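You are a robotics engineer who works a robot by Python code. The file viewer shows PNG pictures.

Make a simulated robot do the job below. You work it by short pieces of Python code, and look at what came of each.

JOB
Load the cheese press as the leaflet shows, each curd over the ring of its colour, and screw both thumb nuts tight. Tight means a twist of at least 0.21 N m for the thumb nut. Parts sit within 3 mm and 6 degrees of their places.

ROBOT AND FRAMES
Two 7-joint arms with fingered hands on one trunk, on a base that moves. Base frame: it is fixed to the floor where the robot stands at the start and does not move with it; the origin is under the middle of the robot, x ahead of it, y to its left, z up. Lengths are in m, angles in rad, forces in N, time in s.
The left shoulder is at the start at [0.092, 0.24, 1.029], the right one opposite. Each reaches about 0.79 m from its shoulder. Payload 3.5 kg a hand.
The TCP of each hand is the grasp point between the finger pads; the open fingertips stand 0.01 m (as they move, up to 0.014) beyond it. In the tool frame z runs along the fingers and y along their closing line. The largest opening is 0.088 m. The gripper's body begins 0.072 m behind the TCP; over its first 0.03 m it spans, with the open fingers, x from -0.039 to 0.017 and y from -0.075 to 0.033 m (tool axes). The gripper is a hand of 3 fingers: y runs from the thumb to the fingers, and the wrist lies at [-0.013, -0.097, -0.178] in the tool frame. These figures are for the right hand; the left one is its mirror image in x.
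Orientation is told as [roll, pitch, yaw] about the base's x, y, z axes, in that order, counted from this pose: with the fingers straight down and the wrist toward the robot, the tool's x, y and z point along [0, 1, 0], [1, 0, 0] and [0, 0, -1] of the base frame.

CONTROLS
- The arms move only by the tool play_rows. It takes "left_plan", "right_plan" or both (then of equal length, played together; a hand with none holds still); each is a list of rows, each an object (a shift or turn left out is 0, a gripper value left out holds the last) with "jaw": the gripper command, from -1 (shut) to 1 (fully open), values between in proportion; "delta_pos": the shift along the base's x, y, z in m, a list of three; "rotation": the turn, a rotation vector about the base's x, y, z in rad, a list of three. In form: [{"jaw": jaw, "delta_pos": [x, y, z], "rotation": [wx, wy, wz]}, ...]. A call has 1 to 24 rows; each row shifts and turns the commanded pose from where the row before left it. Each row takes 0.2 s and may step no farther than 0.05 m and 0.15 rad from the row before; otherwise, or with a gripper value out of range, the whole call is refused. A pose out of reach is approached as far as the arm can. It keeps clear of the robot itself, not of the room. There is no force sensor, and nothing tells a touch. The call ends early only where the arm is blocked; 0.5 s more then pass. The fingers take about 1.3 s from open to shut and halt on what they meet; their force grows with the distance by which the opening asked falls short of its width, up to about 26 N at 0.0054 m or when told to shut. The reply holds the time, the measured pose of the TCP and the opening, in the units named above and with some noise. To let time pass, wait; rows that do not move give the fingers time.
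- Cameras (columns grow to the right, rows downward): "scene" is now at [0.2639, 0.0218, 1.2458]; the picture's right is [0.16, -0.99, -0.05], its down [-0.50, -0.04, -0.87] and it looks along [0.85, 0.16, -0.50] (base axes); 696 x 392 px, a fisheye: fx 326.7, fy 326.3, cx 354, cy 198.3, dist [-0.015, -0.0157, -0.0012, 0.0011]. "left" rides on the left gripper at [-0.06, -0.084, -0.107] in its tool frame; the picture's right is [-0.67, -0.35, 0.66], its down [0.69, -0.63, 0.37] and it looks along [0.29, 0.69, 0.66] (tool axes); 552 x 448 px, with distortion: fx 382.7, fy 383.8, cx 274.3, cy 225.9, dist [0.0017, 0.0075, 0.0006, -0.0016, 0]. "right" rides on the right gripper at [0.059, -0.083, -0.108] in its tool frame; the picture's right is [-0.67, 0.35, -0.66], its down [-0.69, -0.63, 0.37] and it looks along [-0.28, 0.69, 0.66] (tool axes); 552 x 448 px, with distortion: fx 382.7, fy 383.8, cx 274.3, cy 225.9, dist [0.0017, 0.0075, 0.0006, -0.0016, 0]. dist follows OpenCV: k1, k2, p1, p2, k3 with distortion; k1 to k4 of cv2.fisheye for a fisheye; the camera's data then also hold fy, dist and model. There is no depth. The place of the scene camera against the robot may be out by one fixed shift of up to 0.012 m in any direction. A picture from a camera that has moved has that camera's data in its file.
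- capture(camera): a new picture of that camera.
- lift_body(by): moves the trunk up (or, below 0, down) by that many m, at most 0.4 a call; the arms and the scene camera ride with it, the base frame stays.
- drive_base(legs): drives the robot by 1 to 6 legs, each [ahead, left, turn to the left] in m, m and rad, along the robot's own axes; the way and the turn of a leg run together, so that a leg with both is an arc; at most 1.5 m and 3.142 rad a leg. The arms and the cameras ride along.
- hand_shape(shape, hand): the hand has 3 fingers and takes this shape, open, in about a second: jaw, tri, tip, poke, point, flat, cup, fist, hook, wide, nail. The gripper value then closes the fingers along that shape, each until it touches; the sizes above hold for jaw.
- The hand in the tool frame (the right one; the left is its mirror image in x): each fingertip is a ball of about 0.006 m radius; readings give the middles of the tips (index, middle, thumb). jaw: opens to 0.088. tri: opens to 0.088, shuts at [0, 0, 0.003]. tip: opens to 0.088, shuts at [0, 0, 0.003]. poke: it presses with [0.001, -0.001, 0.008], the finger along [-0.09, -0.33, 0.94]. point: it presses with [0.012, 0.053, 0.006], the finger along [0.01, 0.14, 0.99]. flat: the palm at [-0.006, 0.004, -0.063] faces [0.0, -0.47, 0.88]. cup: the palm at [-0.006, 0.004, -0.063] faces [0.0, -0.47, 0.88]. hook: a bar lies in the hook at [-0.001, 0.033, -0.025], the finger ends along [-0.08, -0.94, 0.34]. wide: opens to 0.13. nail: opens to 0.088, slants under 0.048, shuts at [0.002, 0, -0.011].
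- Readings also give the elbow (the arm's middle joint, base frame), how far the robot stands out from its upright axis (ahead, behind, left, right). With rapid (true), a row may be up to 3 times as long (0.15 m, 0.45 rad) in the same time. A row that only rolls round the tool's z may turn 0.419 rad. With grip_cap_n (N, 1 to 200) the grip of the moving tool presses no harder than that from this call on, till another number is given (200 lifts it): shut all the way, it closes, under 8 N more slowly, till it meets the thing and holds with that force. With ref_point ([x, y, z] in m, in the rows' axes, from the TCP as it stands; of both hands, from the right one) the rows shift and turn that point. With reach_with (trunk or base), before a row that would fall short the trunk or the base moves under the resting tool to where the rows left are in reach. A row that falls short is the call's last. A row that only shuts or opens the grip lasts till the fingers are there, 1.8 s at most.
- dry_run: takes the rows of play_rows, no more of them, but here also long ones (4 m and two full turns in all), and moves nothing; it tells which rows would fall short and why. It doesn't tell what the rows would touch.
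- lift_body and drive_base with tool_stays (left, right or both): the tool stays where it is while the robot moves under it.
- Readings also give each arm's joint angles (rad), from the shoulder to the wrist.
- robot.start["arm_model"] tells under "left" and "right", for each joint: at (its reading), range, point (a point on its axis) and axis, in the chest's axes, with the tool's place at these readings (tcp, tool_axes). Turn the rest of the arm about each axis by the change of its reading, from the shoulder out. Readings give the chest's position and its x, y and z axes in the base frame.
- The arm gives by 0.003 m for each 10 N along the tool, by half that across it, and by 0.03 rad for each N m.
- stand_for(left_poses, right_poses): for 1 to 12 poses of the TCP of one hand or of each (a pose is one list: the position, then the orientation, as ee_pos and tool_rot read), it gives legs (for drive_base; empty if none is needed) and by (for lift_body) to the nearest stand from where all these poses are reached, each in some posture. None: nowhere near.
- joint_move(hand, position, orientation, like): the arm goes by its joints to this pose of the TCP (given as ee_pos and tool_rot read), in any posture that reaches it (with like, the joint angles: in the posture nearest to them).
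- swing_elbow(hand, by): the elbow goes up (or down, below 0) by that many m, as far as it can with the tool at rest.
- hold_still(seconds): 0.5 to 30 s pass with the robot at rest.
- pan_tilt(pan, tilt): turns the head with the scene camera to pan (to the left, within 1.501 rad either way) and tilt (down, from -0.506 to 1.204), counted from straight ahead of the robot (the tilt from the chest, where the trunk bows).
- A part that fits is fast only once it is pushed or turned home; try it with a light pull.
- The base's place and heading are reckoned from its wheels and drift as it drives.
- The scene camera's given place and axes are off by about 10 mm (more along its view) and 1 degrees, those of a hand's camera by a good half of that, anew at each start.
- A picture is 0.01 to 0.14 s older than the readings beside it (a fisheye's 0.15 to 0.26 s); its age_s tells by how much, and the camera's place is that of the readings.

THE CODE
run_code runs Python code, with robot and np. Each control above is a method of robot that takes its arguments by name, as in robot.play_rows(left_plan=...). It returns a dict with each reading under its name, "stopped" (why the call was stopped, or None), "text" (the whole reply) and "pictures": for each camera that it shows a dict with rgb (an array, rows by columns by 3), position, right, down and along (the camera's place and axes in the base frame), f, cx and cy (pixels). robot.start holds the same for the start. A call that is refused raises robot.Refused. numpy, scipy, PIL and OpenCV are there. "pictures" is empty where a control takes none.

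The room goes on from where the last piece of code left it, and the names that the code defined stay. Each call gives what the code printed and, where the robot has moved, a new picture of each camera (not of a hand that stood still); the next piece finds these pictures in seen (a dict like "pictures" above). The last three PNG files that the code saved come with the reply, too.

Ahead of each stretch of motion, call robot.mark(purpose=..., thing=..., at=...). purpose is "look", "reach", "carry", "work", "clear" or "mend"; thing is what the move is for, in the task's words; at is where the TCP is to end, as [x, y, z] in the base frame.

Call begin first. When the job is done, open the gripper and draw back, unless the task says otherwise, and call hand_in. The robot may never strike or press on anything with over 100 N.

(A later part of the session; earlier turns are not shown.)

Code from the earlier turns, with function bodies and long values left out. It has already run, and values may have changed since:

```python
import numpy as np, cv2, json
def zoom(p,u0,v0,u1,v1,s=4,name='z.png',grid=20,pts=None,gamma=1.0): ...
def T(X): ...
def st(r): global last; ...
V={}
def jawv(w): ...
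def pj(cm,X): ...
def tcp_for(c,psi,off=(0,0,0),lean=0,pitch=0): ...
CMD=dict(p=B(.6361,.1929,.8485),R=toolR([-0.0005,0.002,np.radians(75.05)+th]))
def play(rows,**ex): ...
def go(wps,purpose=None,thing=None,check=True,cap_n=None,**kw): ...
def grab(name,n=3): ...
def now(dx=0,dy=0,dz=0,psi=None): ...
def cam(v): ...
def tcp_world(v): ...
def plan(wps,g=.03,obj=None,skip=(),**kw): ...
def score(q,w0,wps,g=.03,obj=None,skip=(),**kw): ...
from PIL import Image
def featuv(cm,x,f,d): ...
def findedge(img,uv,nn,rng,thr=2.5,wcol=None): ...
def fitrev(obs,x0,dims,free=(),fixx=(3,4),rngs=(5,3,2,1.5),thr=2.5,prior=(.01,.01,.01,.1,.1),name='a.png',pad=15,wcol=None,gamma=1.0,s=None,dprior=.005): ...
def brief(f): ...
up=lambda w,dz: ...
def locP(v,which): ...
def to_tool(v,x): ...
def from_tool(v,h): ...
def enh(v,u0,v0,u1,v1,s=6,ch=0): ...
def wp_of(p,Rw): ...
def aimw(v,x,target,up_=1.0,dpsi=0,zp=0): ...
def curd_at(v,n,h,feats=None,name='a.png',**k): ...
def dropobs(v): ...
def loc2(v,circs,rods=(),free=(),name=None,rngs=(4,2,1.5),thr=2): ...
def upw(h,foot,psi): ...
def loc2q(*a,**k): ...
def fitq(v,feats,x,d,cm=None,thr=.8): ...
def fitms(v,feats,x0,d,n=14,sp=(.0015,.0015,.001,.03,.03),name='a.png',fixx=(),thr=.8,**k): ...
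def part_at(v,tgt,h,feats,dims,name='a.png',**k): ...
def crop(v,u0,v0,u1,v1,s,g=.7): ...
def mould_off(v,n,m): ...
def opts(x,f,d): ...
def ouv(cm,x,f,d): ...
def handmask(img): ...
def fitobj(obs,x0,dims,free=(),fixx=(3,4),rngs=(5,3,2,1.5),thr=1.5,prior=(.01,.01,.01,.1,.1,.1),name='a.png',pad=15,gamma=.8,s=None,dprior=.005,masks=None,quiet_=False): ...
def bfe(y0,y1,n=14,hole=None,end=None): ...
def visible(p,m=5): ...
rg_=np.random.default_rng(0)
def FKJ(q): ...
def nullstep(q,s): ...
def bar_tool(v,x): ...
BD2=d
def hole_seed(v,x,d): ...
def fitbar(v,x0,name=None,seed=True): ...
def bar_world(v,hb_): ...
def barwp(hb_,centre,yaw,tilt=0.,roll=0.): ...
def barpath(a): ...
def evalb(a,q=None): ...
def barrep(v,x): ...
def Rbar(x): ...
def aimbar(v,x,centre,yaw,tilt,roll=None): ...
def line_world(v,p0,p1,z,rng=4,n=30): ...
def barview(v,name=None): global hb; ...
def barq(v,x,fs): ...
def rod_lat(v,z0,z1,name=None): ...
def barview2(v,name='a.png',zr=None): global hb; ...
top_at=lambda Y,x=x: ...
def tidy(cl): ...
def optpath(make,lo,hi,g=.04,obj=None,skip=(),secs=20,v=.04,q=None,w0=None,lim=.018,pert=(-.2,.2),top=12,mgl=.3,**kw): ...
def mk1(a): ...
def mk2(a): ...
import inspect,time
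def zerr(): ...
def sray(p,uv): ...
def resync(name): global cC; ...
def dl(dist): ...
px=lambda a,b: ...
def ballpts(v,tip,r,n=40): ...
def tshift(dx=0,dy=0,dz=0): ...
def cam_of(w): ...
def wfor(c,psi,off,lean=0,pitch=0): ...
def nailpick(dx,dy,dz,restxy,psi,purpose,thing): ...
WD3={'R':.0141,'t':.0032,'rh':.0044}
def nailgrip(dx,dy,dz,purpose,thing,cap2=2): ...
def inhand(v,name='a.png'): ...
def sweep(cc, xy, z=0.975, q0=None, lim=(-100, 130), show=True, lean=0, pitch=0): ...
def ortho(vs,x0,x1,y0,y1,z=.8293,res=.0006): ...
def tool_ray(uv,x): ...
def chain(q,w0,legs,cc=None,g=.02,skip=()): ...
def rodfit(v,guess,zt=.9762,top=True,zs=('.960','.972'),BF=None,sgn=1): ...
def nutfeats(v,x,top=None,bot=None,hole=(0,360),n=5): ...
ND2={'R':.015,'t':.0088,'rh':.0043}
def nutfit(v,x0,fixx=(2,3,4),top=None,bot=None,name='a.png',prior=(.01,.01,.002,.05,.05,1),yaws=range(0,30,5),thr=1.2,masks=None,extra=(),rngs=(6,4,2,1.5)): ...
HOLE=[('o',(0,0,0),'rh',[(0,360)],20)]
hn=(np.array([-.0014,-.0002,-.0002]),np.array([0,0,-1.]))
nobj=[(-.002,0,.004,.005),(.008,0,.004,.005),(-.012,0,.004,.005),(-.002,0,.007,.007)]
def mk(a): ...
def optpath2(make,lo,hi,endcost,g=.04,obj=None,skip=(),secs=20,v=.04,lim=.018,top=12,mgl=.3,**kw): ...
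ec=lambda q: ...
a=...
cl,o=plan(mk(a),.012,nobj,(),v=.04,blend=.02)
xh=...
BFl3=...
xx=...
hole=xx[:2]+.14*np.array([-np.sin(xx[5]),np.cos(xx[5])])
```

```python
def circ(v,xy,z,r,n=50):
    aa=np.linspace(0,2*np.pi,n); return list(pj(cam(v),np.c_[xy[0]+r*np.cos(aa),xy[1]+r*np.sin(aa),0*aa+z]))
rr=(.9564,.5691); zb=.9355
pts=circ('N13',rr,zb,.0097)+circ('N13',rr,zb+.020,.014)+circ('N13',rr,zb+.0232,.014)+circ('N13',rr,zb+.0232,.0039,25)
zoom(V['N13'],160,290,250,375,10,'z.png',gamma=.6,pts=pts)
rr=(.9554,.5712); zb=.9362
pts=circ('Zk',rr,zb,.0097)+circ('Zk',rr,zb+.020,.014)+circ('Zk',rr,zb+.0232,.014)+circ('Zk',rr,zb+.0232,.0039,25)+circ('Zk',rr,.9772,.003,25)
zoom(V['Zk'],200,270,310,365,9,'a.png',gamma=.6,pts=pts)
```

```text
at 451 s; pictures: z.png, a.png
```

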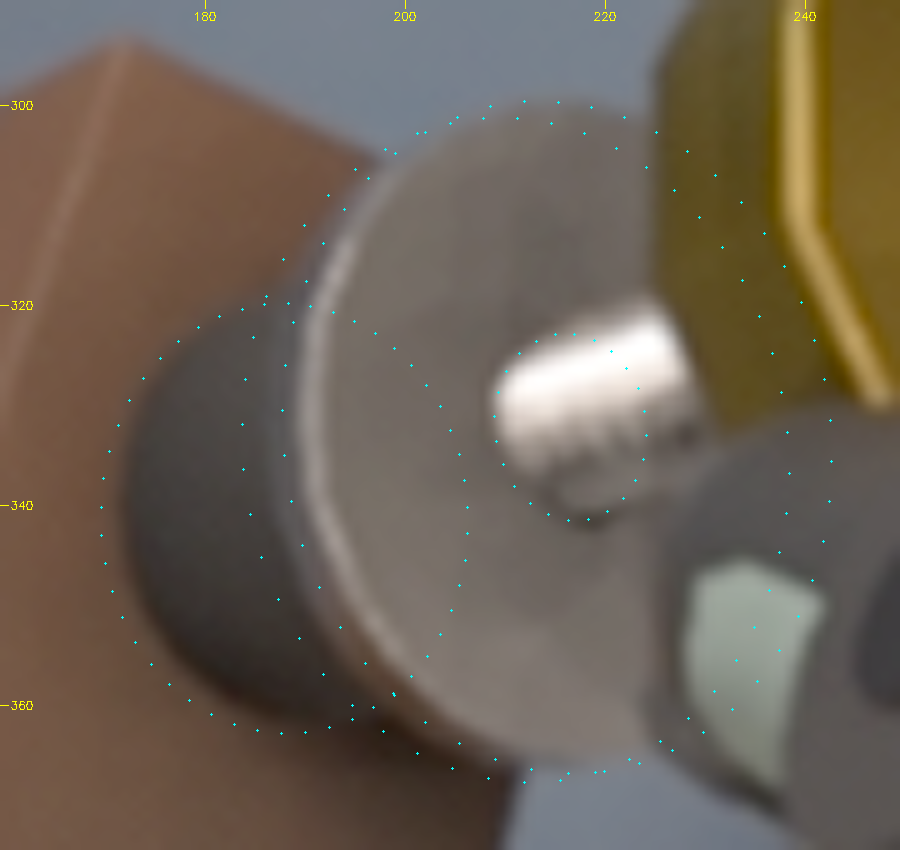

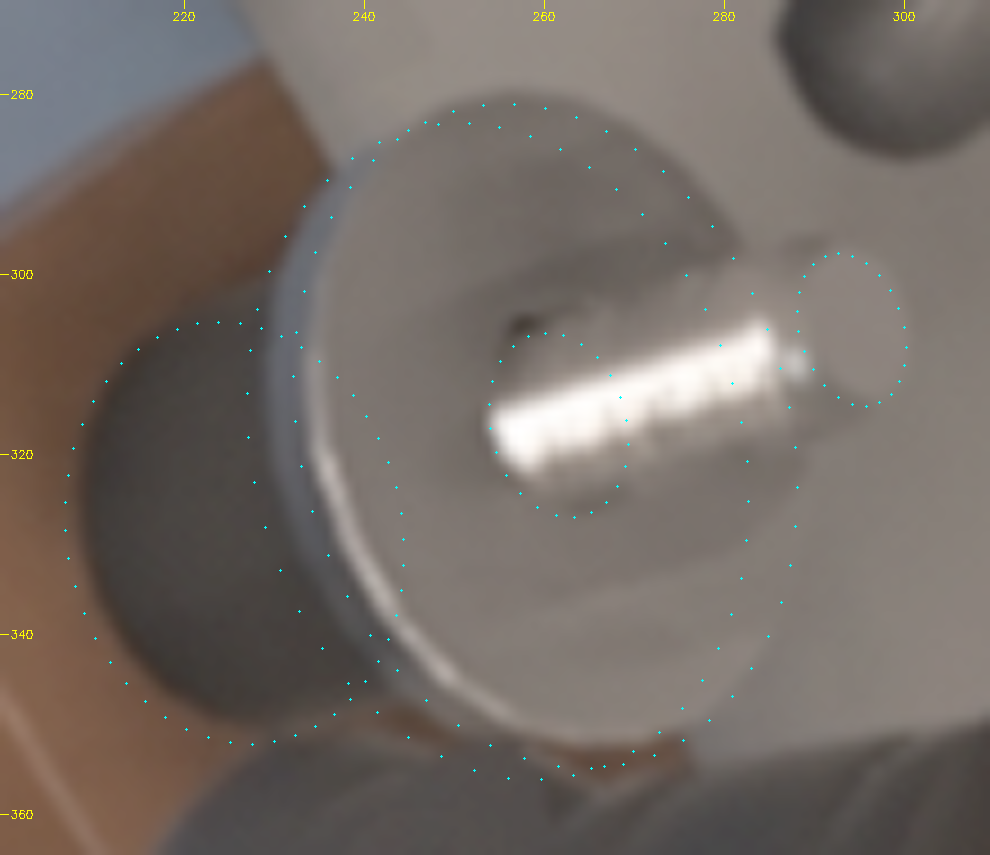

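```python
def nutfit2(v,x0,name=None,fixx=(2,),yaws=[-3,0,3]):
    return nutfit(v,x0,yaws=yaws,top=[(-60,-20),(60,110)],bot=[(115,175)],fixx=fixx,prior=(.003,.003,.0005,.1,.1,.3),extra=HOLE,name=name)
for v,yw in(('N11',28),('N12',28),('N13',59)):
    xx=nutfit2(v,np.r_[from_tool(v,hn),np.radians(yw)]); print('   ',to_tool(v,xx), np.round(xx[3:5],3))
Image.fromarray(np.hstack([crop(v,218,262,308,342,5,.6) for v in('N11','N12','N13')])).save('z.png')
```

```text
N11 nut top [0.8081 0.0512 0.8417] tilt [0.006 0.005] yaw 29.1 q 0.55 tool [-0.0015 -0.0003 -0.0002]
    (array([-0.0015, -0.0003, -0.0002]), array([-0.0075, -0.0031, -1.    ])) [0.006 0.005]
N12 nut top [0.8085 0.0509 0.8593] tilt [-0.031  0.017] yaw 29.1 q 0.54 tool [-0.0015  0.     -0.0002]
    (array([-0.0015,  0.    , -0.0002]), array([ 0.01  ,  0.0318, -0.9994])) [-0.031  0.017]
N13 nut top [0.9549 0.5715 0.9952] tilt [-0.065 -0.002] yaw 28.9 q 0.57 tool [-0.0009 -0.     -0.0002]
    (array([-0.0009, -0.    , -0.0002]), array([ 0.018 ,  0.0586, -0.9981])) [-0.065 -0.002]
at 451 s; pictures: z.png
```

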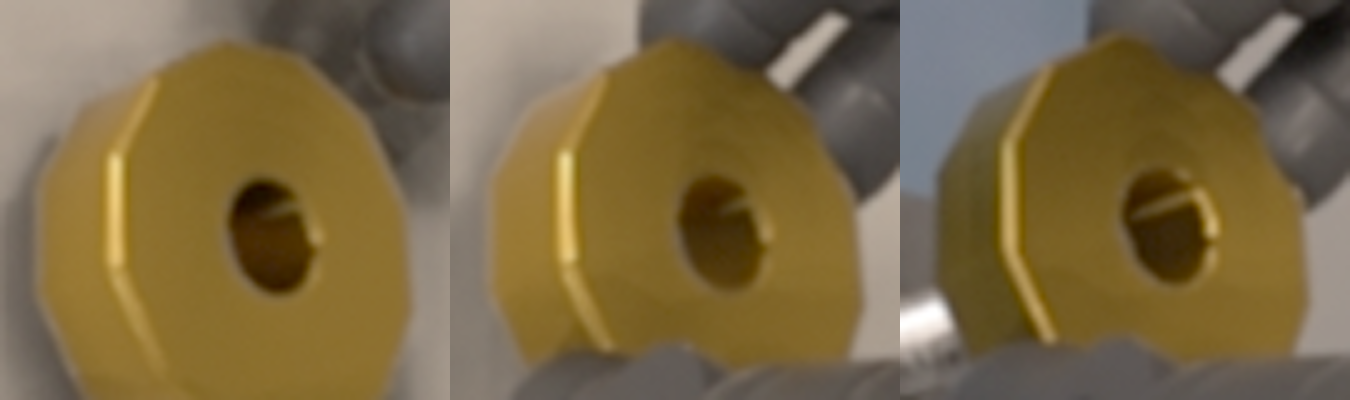

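```python
rL75=np.array([.9566,.5693])
w=aimw('N13',xx,(*rL75,.9785),up_=.9,zp=-.0133); print(np.round(w,4))
go([w],'carry','thumb nut',v=.01,w=.03)
grab('N14'); print(last['right_fingertips'])
xx=nutfit2('N14',np.r_[from_tool('N14',to_tool('N13',xx)),np.radians(59)],name='a.png'); print('   ',to_tool('N14',xx), np.round(xx[3:5],3))
xb,dd=fitobj([('N14',BFl3)],[.9564,.4289,.922,0,0,0],BD2,fixx=(3,4),rngs=(5,3,2,1.5),name=None,prior=(.01,.01,.0005,.1,.1,.002))
hole=xb[:2]+.14*np.array([-np.sin(xb[5]),np.cos(xb[5])]); print('hole',hole,xb[2]-.9218)
rr=hole+[.0001,.0004]; zb=xb[2]+.0135
pts=circ('N14',rr,zb,.0097)+circ('N14',rr,zb+.020,.014)+circ('N14',rr,zb+.0232,.014)+circ('N14',rr,zb+.0232,.0039,25)
zoom(V['N14'],165,280,255,365,10,'z.png',gamma=.6,pts=pts)
```

```text
[ 0.9568  0.5703  0.9919 74.9731 -0.9636 -3.1962]
t 452.3 stop None TCP [0.9571 0.5709 0.9905] rp [ 0.018 -0.054] psi 74.9 gap 0.0191 q [0.532, 1.358, -0.915, 0.937, 2.372, -0.648, -0.576] E [0.761 0.271 1.279] clr 0.156
   cmd [0.9568 0.5703 0.9919] err mm/mrad [ 0.4  0.6 -1.4 -1.4  1.6 -0.4]
[[0.0051, 0.0178, 0.0042], [-0.01, 0.0161, 0.0022], [0.0, -0.0183, 0.0027]]
N14 nut top [0.9574 0.57   0.9912] tilt [-0.002 -0.   ] yaw 29.8 q 0.59 tool [-0.0009  0.     -0.0002]
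    (array([-0.0009,  0.    , -0.0002]), array([ 0.0178,  0.0555, -0.9983])) [-0.002 -0.   ]
fit [ 0.9559  0.4294  0.9215  0.      0.     -0.001 ] {} sd mm [0.28 0.21 0.37 1.55]
    [(4, 12, -0.04, 0.04), (8, 16, -0.17, 0.36), (14, 16, 0.05, 0.05), (8, 8, 0.03, 0.04)]
hole [0.956  0.5694] -0.0003489855343717929
at 452 s; pictures: scene, right, a.png, z.png
```

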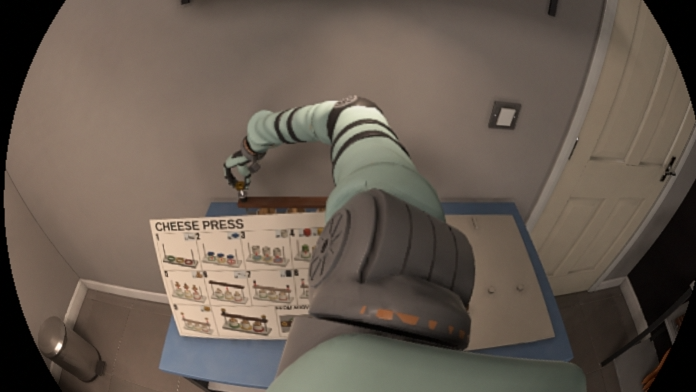

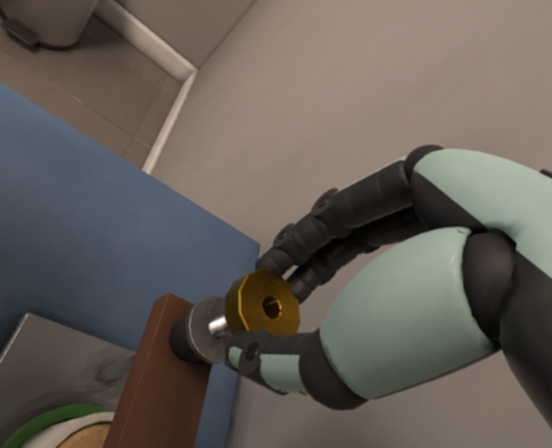

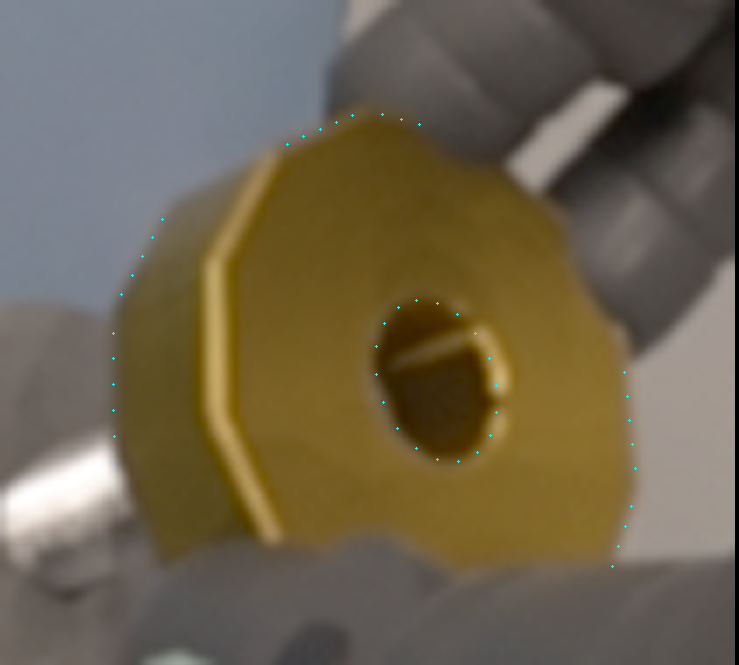

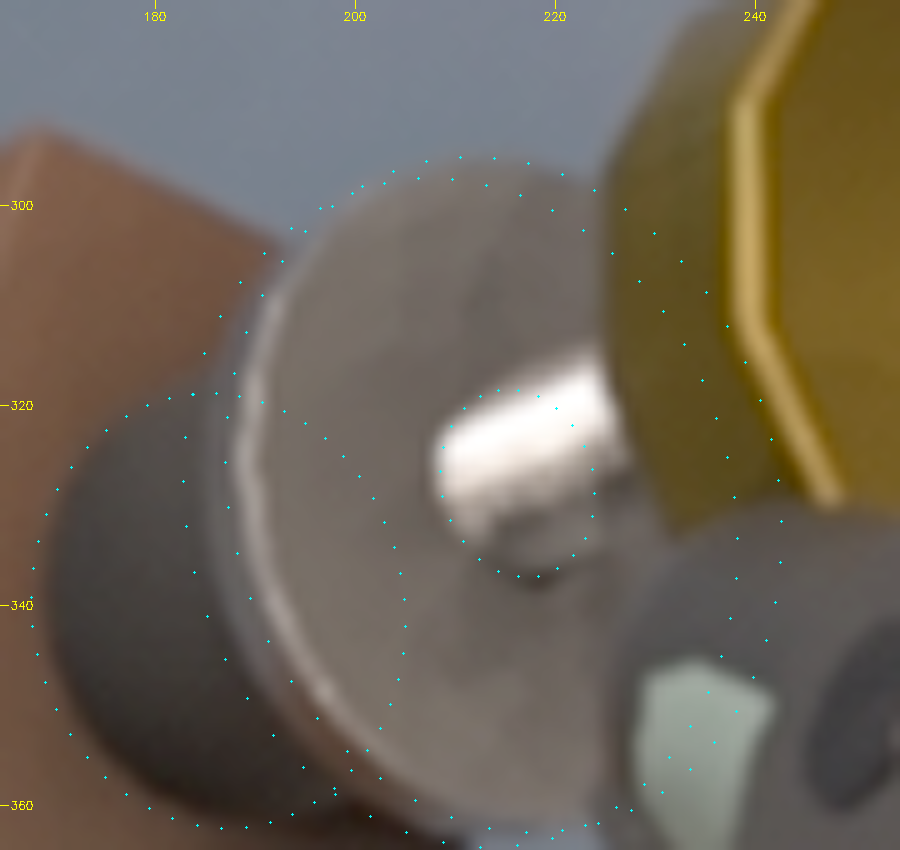

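```python
def nutstat(v,x0,name='a.png',BF=None,bar0=(.956,.4293,.9218),sgn=1,yaws=[-3,0,3]):
    xb,dd=fitobj([(v,BF or BFl3)],[*bar0,0,0,0],BD2,fixx=(3,4),rngs=(5,3,2,1.5),name=None,prior=(.01,.01,.0005,.1,.1,.002),quiet_=True)
    hole=xb[:2]+sgn*.14*np.array([-np.sin(xb[5]),np.cos(xb[5])]); print('hole',hole,'dz',round(xb[2]-.9218,4),'tcp',tcp_world(v)[0],'cmd',T(CMD['p']))
    return nutfit(v,x0,yaws=yaws,top=[(-60,-20),(60,110)],bot=[(115,175)],fixx=(2,),prior=(.003,.003,.0005,.1,.1,.3),extra=HOLE,name=name)
h14=to_tool('N14',xx)
go([now(-.0012,-.0002,-.001),now(-.0012,-.0002,-.006)],'carry','thumb nut',v=.002,blend=0,ease=False)
grab('N15'); print(last['right_fingertips'])
xx=nutstat('N15',np.r_[from_tool('N15',h14),np.radians(59)],name=None)
Image.fromarray(np.hstack([crop(v,180,262,308,362,5,.6) for v in('N14','N15')])).save('z.png')
```

```text
t 453.4 stop None TCP [0.9552 0.5683 0.9877] rp [ 0.019 -0.054] psi 75.0 gap 0.0193 q [0.522, 1.353, -0.908, 0.941, 2.37, -0.635, -0.583] E [0.762 0.27  1.275] clr 0.153
   cmd [0.9556 0.5701 0.9859] err mm/mrad [-0.3 -1.8  1.8 -1.2  2.6  0.6]
[[0.0051, 0.0178, 0.0042], [-0.01, 0.0161, 0.0022], [0.0, -0.0183, 0.0027]]
hole [0.9563 0.5693] dz -0.0008 tcp [0.9549 0.5689 0.9866] cmd [0.9556 0.5701 0.9859]
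N15 nut top [0.9562 0.5694 0.9867] tilt [ 0.015 -0.069] yaw 28.4 q 0.55 tool [-0.0011  0.0007 -0.0002]
at 453 s; pictures: scene, right, z.png
```

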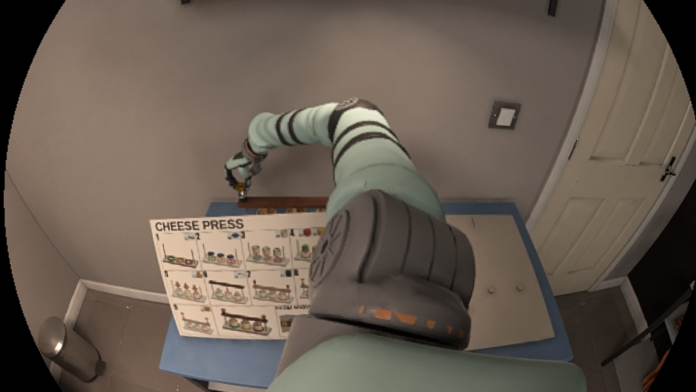

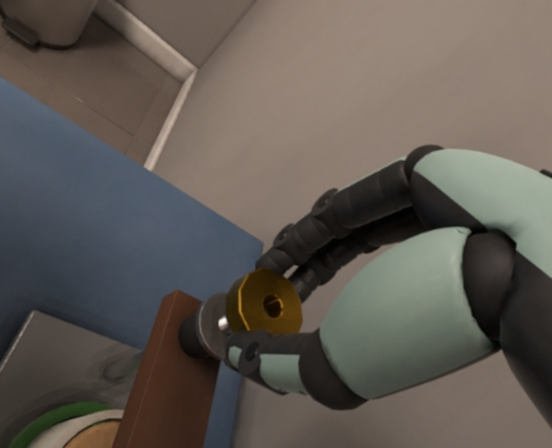

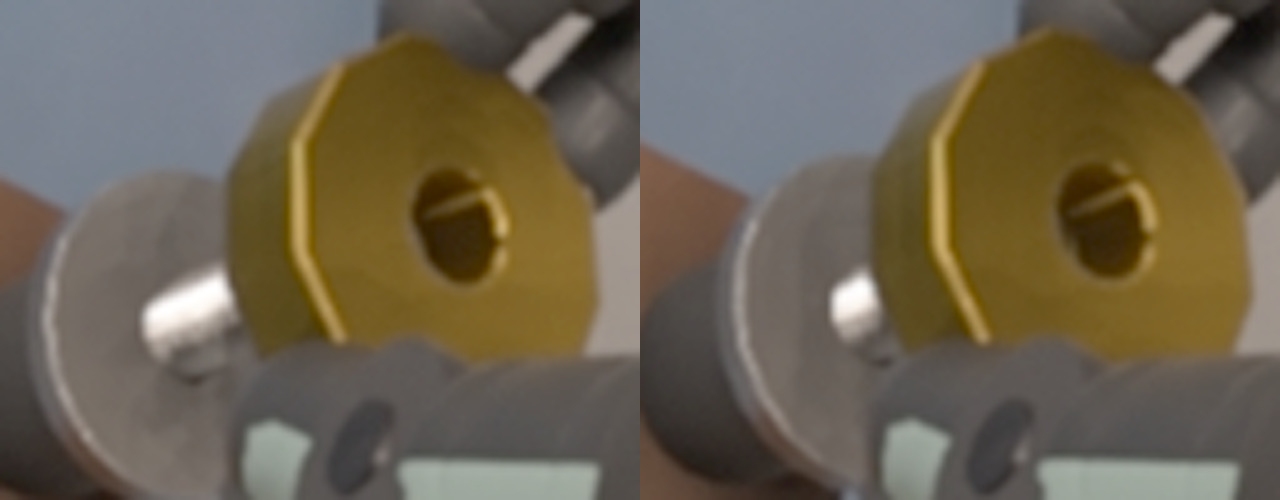

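```python
AXL={75:(.9571,.5702),20:(.9560,.5715)}
def axis_at(AX,psi):
    ks=sorted(AX); return np.array([np.interp(psi,ks,[AX[k][j] for k in ks]) for j in (0,1)])
NOFF=np.array([-.001,.0003,.003])
def nutw(AX,psi,z,lean=-.9,pitch=-3.0):
    w=tcp_for((*axis_at(AX,psi),0),psi,NOFF,lean,pitch); return (w[0],w[1],z,psi,lean,pitch)
def arcw(AX,p0,p1,z0,z1,**k):
    n=max(1,int(np.ceil(abs(p1-p0)/8))); return [nutw(AX,p0+(p1-p0)*i/n,z0+(z1-z0)*i/n,**k) for i in range(1,n+1)]
z0=T(CMD['p'])[2]; print(np.round(nutw(AXL,75,z0),4),np.round(now(),4))
W=[nutw(AXL,74,z0+.0004)]+arcw(AXL,74,20,z0+.0004,z0+.0002)
go(W,'work','thumb nut',v=.002,w=.12,blend=0)
grab('N16'); V['N16']['contact']=True; V['N15']['contact']=True; print(last['right_fingertips'])
BFl4=[('l', ('w', 0.08, 'hb'), ('w', 0.105, 'hb'), 10), ('l', ('-w', 0.10, 'hb'), ('-w', 0.156, 'hb'), 16), ('l', ('-w', 0.105, 0), ('-w', 0.156, 0), 16), ('l', ('-w+.002', 'L', 'hb'), ('w-.002', 'L', 'hb'), 10)]
xx=nutstat('N16',np.r_[from_tool('N16',h14),np.radians(59-55)],name='a.png',BF=BFl4,bar0=(.9553,.4313,.9226))
Image.fromarray(np.hstack([crop(v,180,262,308,362,5,.6) for v in('N15','N16')])).save('z.png')
```

```text
[ 0.9561  0.57    0.9859 75.     -0.9    -3.    ] [ 0.9556  0.5701  0.9859 74.9731 -0.9636 -3.1962]
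t 455.8 stop None TCP [0.9543 0.5712 0.9867] rp [ 0.012 -0.052] psi 20.3 gap 0.0213 q [0.911, 1.403, -1.527, 1.258, 1.084, -0.787, 1.796] E [0.762 0.307 1.327] clr 0.125
   cmd [0.9552 0.5722 0.9861] err mm/mrad [-0.9 -1.1  0.6 -3.6 -0.9  4.8]
[[0.0057, 0.0169, 0.0039], [-0.0104, 0.0175, 0.0027], [0.0002, -0.0183, 0.0021]]
hole [0.9557 0.5703] dz 0.0009 tcp [0.9547 0.5712 0.9859] cmd [0.9552 0.5722 0.9861]
N16 nut top [0.9558 0.5709 0.9861] tilt [-0.058 -0.05 ] yaw 7.6 q 0.54 tool [-0.0007  0.0009 -0.0001]
at 456 s; pictures: scene, right, a.png, z.png
```

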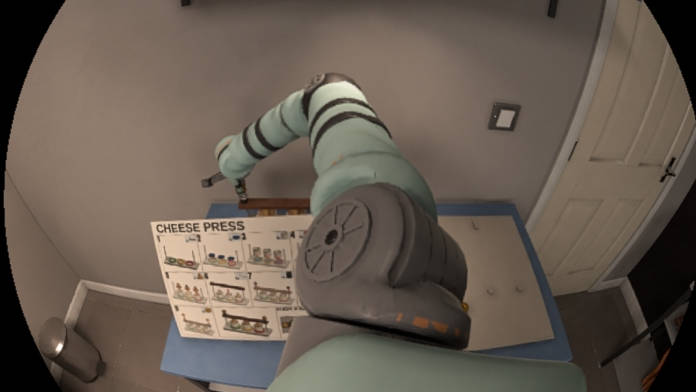

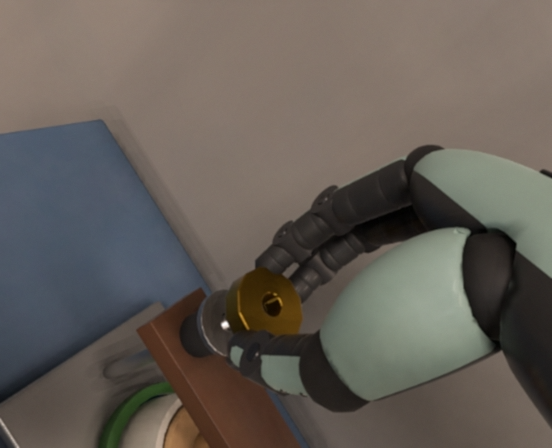

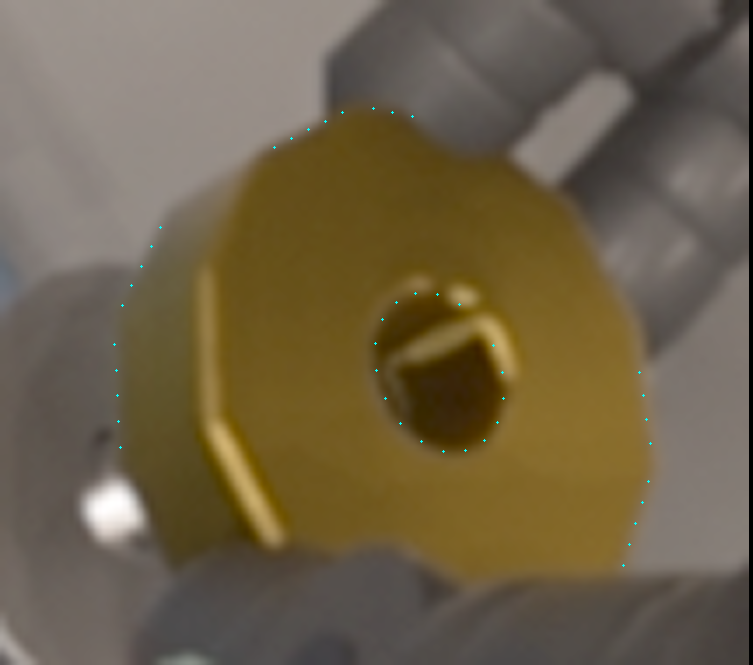

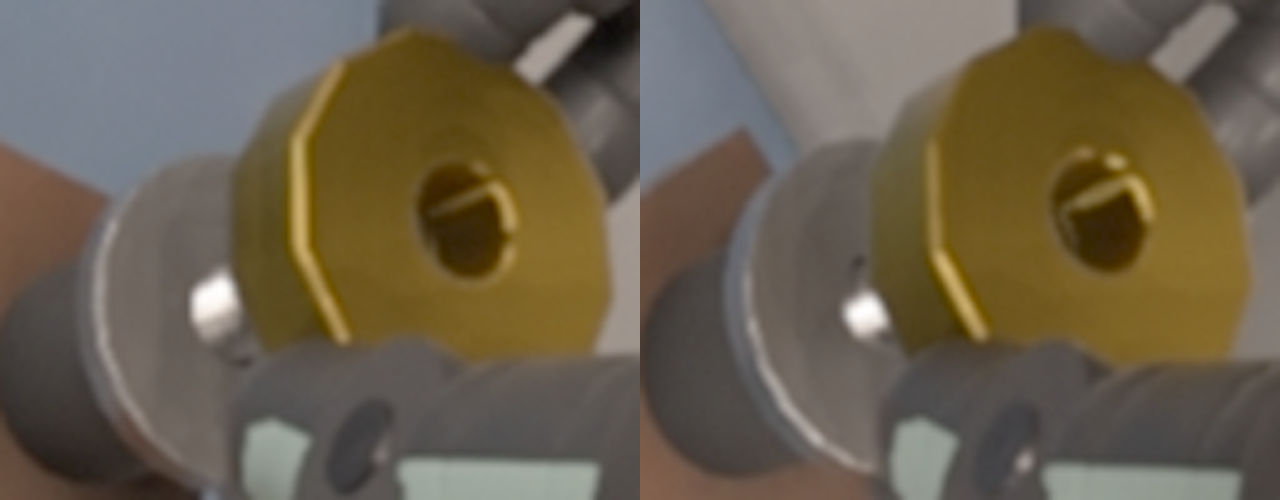

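```python
h16=to_tool('N16',xx); print(h16)
u_=upw(h16,(0,0,0),20); print(u_[3:])
AXL[-25]=(.9556,.5722); AXL[20]=(.9561,.5713)
ln,pt=u_[4]*.85,u_[5]
z0=T(CMD['p'])[2]
W=[nutw(AXL,16,z0,lean=ln,pitch=pt)]+arcw(AXL,16,-24,z0,z0-.0008,lean=ln,pitch=pt)
plan(W,.012,None,('rodL','slL'),v=.003,w=.12,blend=0)
go(W,'work','thumb nut',v=.003,w=.12,blend=0)
grab('N17'); V['N17']['contact']=True; print(last['right_fingertips'])
zoom(V['N17'],130,220,340,420,5,'z.png',gamma=.6)
xx=nutfit2('N17',np.r_[from_tool('N17',h16),np.radians(7.6-44)],name='a.png'); print(to_tool('N17',xx))
```

```text
(array([-0.0007,  0.0009, -0.0001]), array([ 0.0832,  0.0241, -0.9962]))
(20.0, -4.775531104825608, -1.3794281924652076)
plan n 8 end q [ 0.98  1.2  -1.47  1.01  1.44 -1.39  2.42] E [0.75 0.36 1.29] maxdq 0.11 mg 0.58 err 0.000 {'b15': (0.039, 7, 1), 'b16': (0.036, 7, 1), 'b17': (0.036, 7, 1), 'b18': (0.036, 7, 1)}
t 457.8 stop None TCP [0.9558 0.5725 0.9846] rp [ 0.068 -0.023] psi -24.2 gap 0.0219 q [1.009, 1.208, -1.529, 1.021, 1.466, -1.368, 2.431] E [0.745 0.361 1.302] clr 0.123
   cmd [0.9556 0.573  0.9853] err mm/mrad [ 0.2 -0.5 -0.7 -2.2  2.1 -3.2]
[[0.0057, 0.0169, 0.0039], [-0.0104, 0.0175, 0.0027], [0.0002, -0.0174, 0.0022]]
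N17 nut top [0.9565 0.5711 0.9848] tilt [-0.012  0.005] yaw 21.1 q 0.59 tool [-0.0004  0.0013 -0.0001]
(array([-0.0004,  0.0013, -0.0001]), array([ 0.0812,  0.0227, -0.9964]))
at 458 s; pictures: scene, right, z.png, a.png
```

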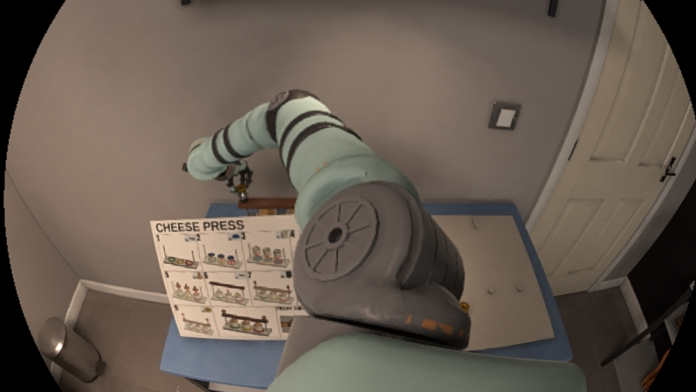

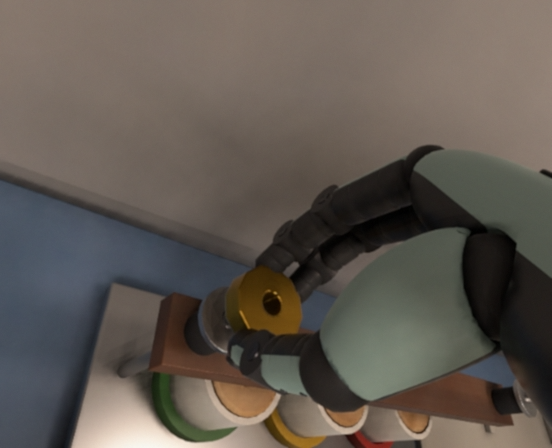

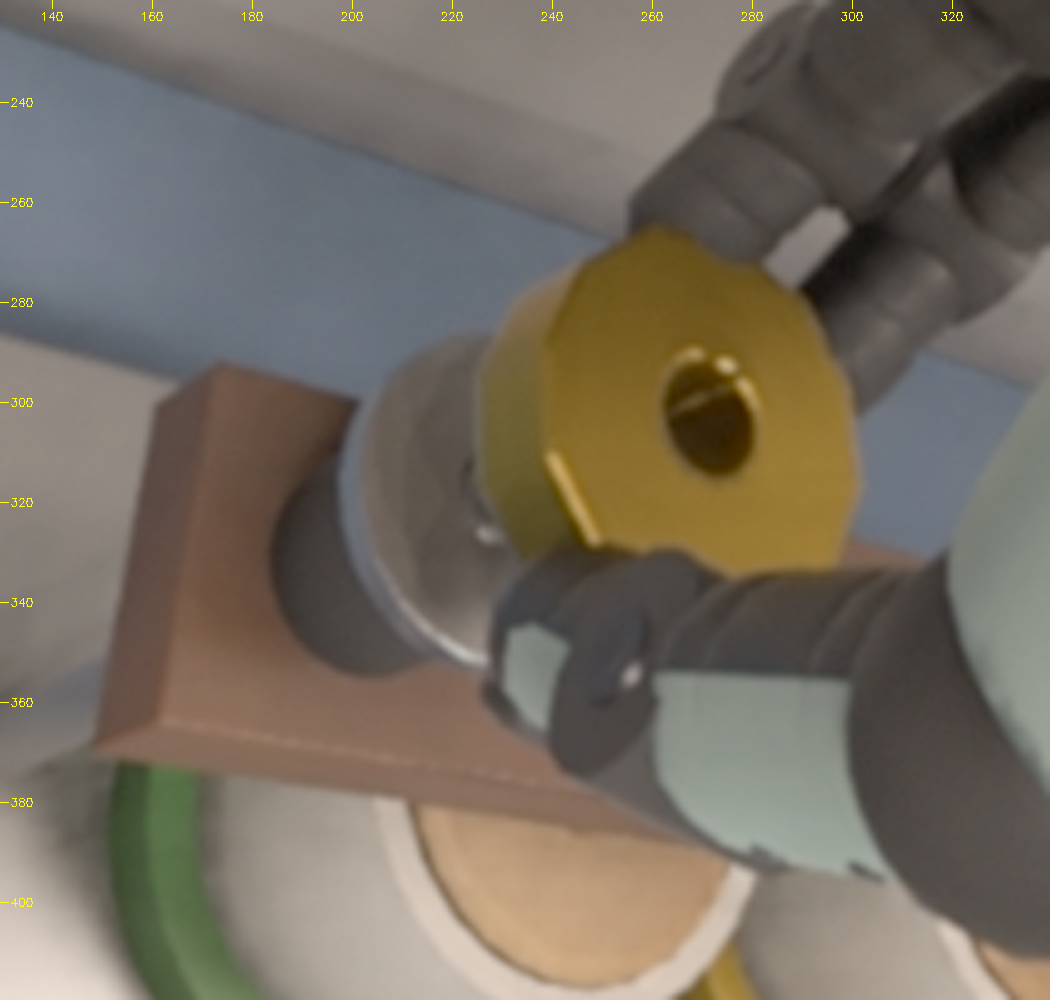

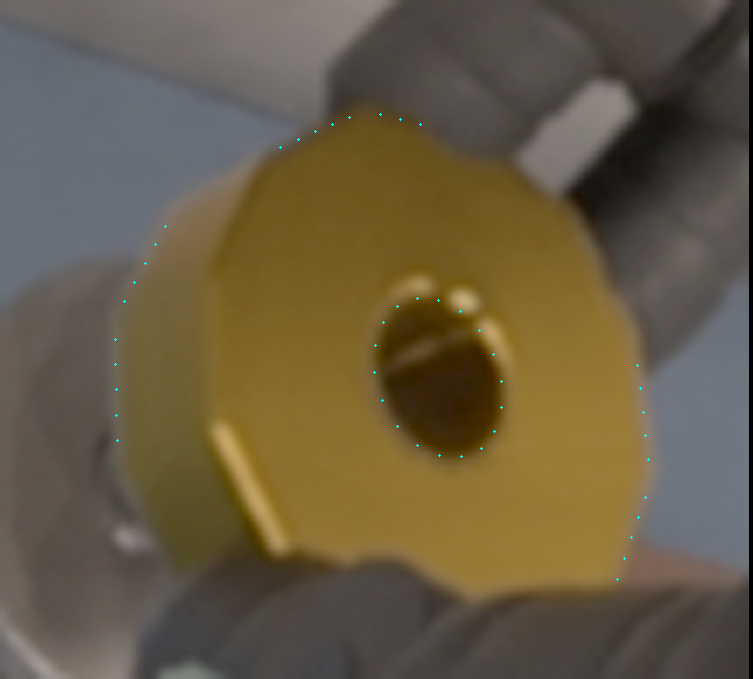

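```python
BFl5=[('l', ('-w', 0.10, 'hb'), ('-w', 0.156, 'hb'), 14), ('l', ('-w', 0.09, 0), ('-w', 0.156, 0), 14), ('l', ('-w+.002', 'L', 'hb'), ('w-.002', 'L', 'hb'), 10),('l', ('-w+.002', 'L', 0), ('w-.002', 'L', 0), 10),('l', ('w', 0.146, 'hb'), ('w', 0.156, 'hb'), 5)]
h17=to_tool('N17',xx)
xx=nutstat('N17',xx,name=None,BF=BFl5,bar0=(.9556,.4313,.9226),yaws=[0])
go([now(dz=-.002)],'work','thumb nut',v=.001,ease=False)
grab('N18'); V['N18']['contact']=True; print(last['right_fingertips'])
x2=nutstat('N18',np.r_[from_tool('N18',h17),xx[5]],name=None,BF=BFl5,bar0=(.9556,.4313,.9226),yaws=[0])
Image.fromarray(np.hstack([crop(v,180,262,308,362,5,.6) for v in('N17','N18')])).save('z.png')
```

```text
hole [0.9563 0.5715] dz 0.0012 tcp [0.9554 0.5721 0.9847] cmd [0.9556 0.573  0.9853]
N17 nut top [0.9565 0.5711 0.9848] tilt [-0.011  0.002] yaw 20.2 q 0.57 tool [-0.0004  0.0013 -0.0001]
t 458.7 stop None TCP [0.9551 0.5714 0.9846] rp [ 0.068 -0.024] psi -24.2 gap 0.0219 q [1.007, 1.204, -1.529, 1.018, 1.464, -1.367, 2.433] E [0.743 0.364 1.3  ] clr 0.122
   cmd [0.9556 0.573  0.9833] err mm/mrad [-0.5 -1.7  1.3 -2.6  1.2 -3.2]
[[0.0062, 0.0183, 0.0036], [-0.0104, 0.0175, 0.0027], [0.0002, -0.0174, 0.0022]]
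hole [0.9558 0.5706] dz 0.0016 tcp [0.9549 0.5713 0.9843] cmd [0.9556 0.573  0.9833]
N18 nut top [0.956  0.5703 0.9845] tilt [-0.014  0.008] yaw 20.1 q 0.50 tool [-0.0004  0.0015 -0.0001]
at 459 s; pictures: scene, z.png
```

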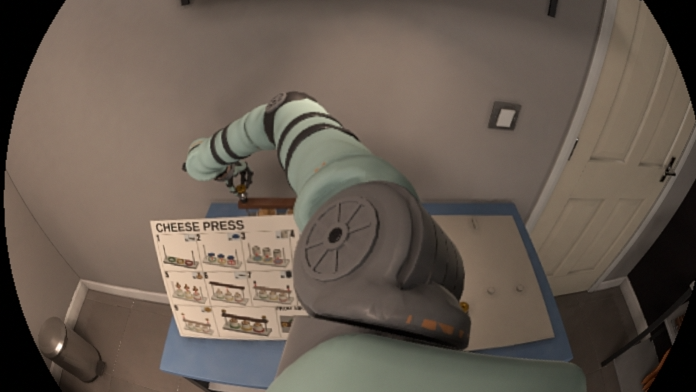

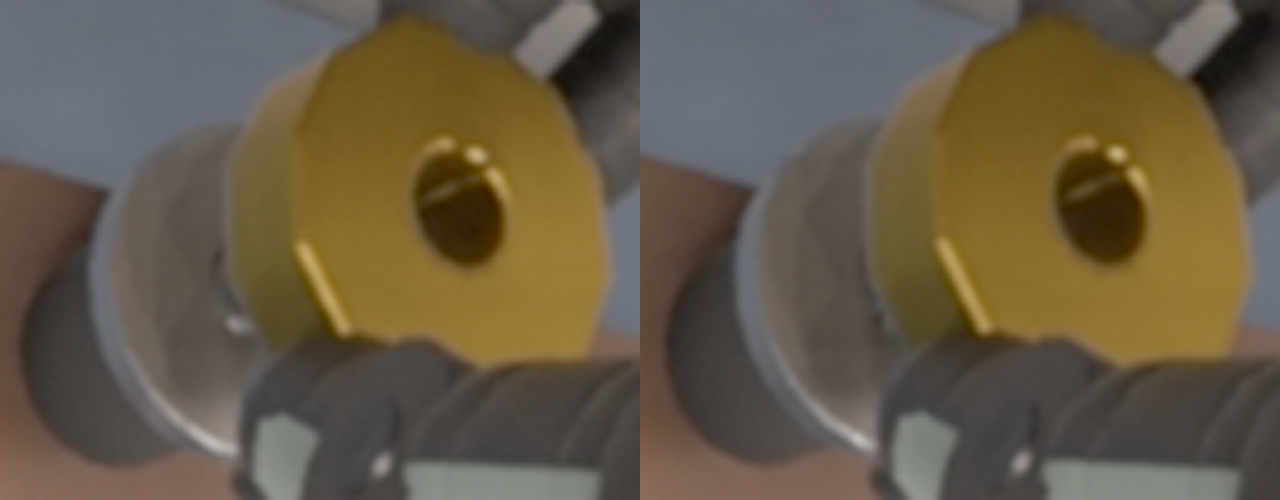

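```python
robot.mark(purpose='work',thing='thumb nut',at=[float(k) for k in CMD['p']])
play([{'jaw':jawv(.038)}]); print(last['right_fingertips'])
grab('N19',4)
def nutfree(v,rodxy,z0,yaw0=None,name='a.png',top=[(-50,110)],bot=[(115,200)]):
    x0=np.r_[rodxy,z0,0,0] if yaw0 is None else np.r_[rodxy,z0,0,0,np.radians(yaw0)]
    return nutfit(v,x0,yaws=range(0,30,5) if yaw0 is None else [-4,0,4],top=top,bot=bot,fixx=(3,4),prior=(.0002,.0002,.01,.1,.1,1),extra=HOLE,name=name)
def barhole(v,BF,bar0,sgn=1,name=None):
    xb,dd=fitobj([(v,BF)],[*bar0,0,0,0],BD2,fixx=(3,4),rngs=(6,4,3,2,1.5),name=name,prior=(.01,.01,.0005,.1,.1,.002),quiet_=True)
    return xb[:2]+sgn*.14*np.array([-np.sin(xb[5]),np.cos(xb[5])]),xb[2]-.9218
hole,dz=barhole('N19',BFl5,(.9558,.431,.9228),name='b.png'); print(hole,dz)
x19=nutfree('N19',hole+[0,.0002],.9845); print('height over bar',x19[2]-dz-.9353)
xt=nutfit('N19',x19,yaws=[0],top=[(-50,110)],bot=[(115,200)],fixx=(2,),extra=HOLE,name=None)
zoom(V['N19'],170,240,340,400,6,'z.png',gamma=.6)
```

```text
t 460.1 stop None TCP [0.9534 0.5718 0.9828] rp [ 0.068 -0.024] psi -24.1 gap 0.0357 q [1.007, 1.204, -1.529, 1.019, 1.464, -1.367, 2.431] E [0.746 0.361 1.304] clr 0.120
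   cmd [0.9556 0.573  0.9833] err mm/mrad [-2.1 -1.3 -0.5 -2.6  1.2 -1.2]
[[0.0052, 0.0244, 0.0043], [-0.0093, 0.0253, 0.0046], [-0.0004, -0.0244, 0.0033]]
[0.956  0.5712] 0.0007133206051712637
N19 nut top [0.9607 0.5661 0.9766] tilt [0. 0.] yaw 24.4 q 0.32 tool [-0.0029  0.0082  0.0059]
height over bar 0.04063074964194435
N19 nut top [0.9607 0.5661 0.9766] tilt [0.005 0.009] yaw 24.2 q 0.32 tool [-0.0029  0.0082  0.0059]
at 460 s; pictures: scene, right, b.png, a.png, z.png
```

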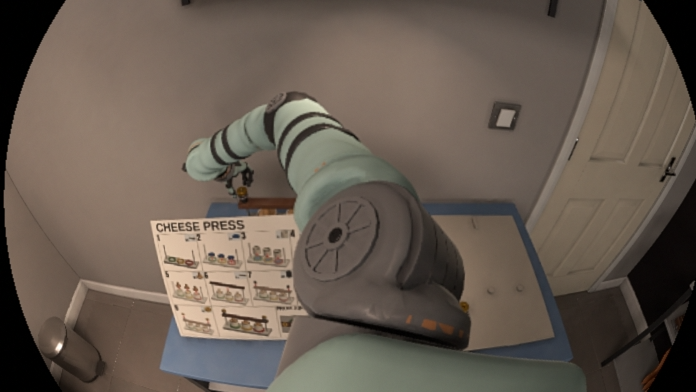

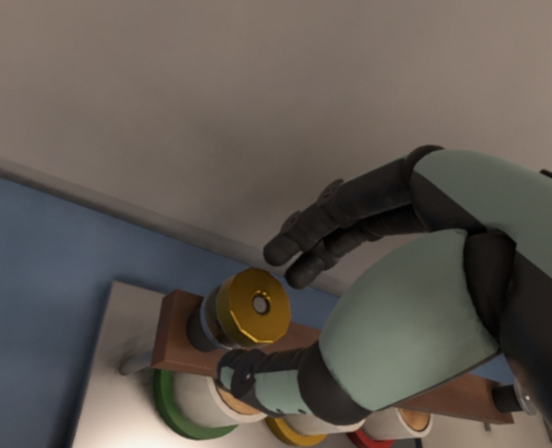

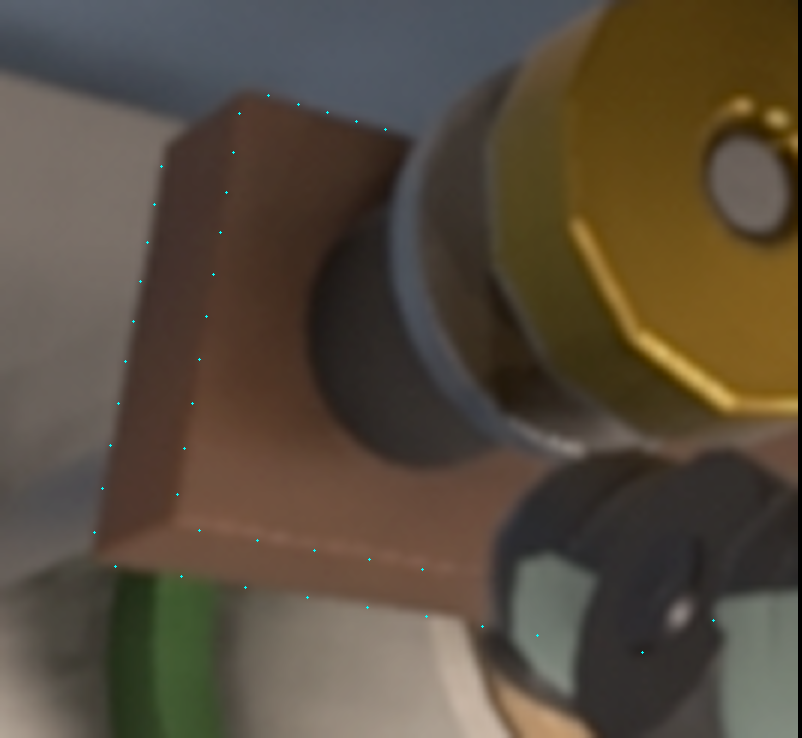

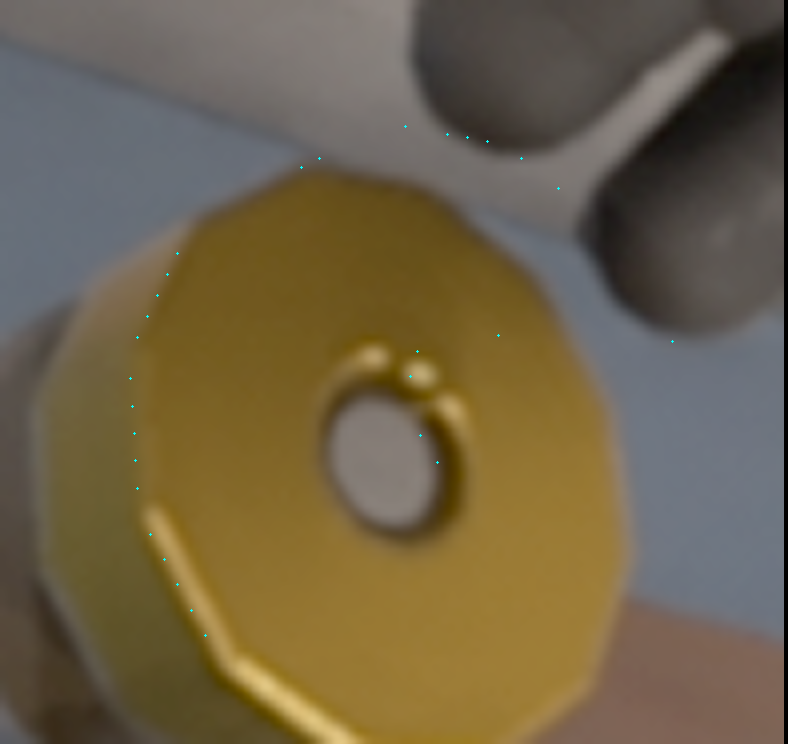

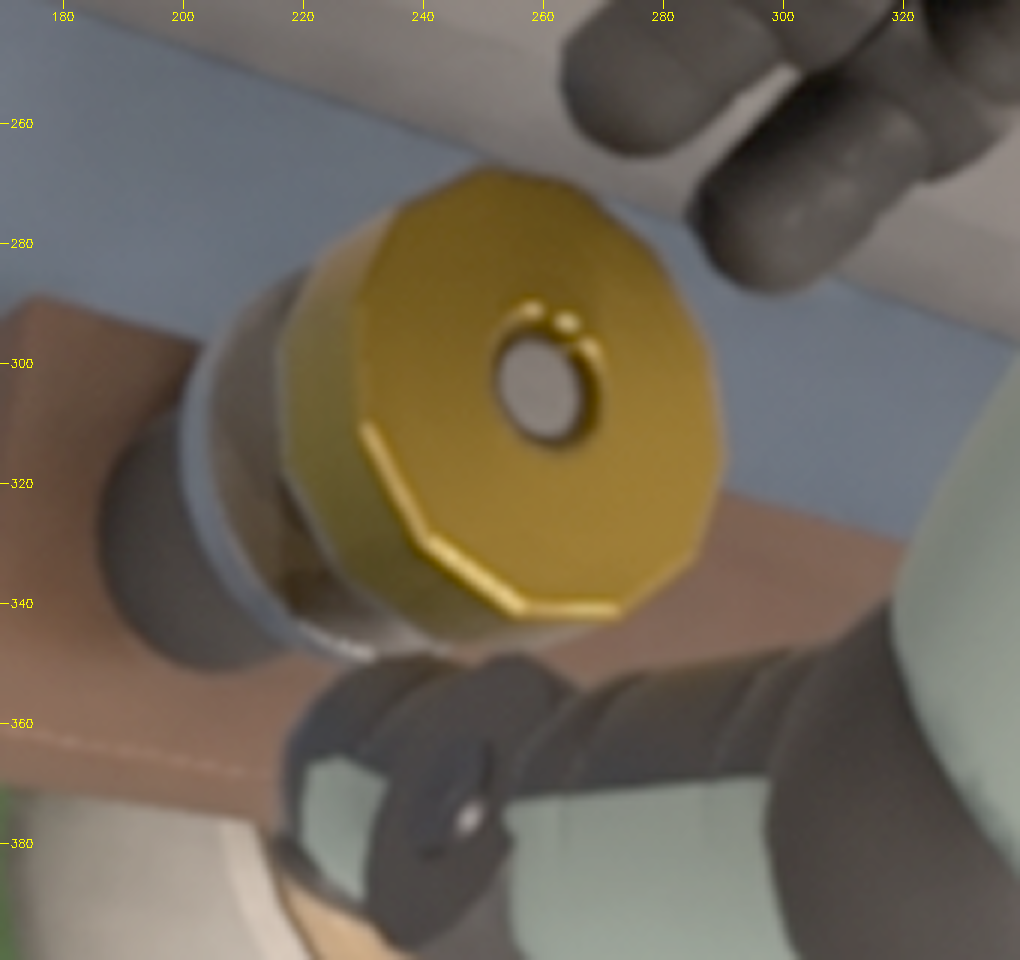

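```python
import inspect
for z0 in (0.9765,0.978):
    x=nutfree('N19',(0.956,0.5712),z0,name='a.png' if z0==.9765 else 'b.png')
print(tcp_world('N19'))
from PIL import Image
Image.fromarray(V['N19']['rgb'].astype(np.uint8)).resize((1104,896),Image.LANCZOS).save('c.png')
print(HOLE, ND2, NOFF)
```

```text
N19 nut top [0.9565 0.5716 0.977 ] tilt [0. 0.] yaw 23.5 q 0.70 tool [0.0004 0.0021 0.0056]
N19 nut top [0.9565 0.5716 0.977 ] tilt [0. 0.] yaw 23.5 q 0.70 tool [0.0004 0.0021 0.0056]
(array([0.9542, 0.5718, 0.9826]), array([[ 0.4044,  0.9132,  0.0496],
       [ 0.912 , -0.4067,  0.0528],
       [ 0.0684,  0.0239, -0.9974]]))
[('o', (0, 0, 0), 'rh', [(0, 360)], 20)] {'R': 0.015, 't': 0.0088, 'rh': 0.0043} [-0.001   0.0003  0.003 ]
at 460 s; pictures: a.png, b.png, c.png
```

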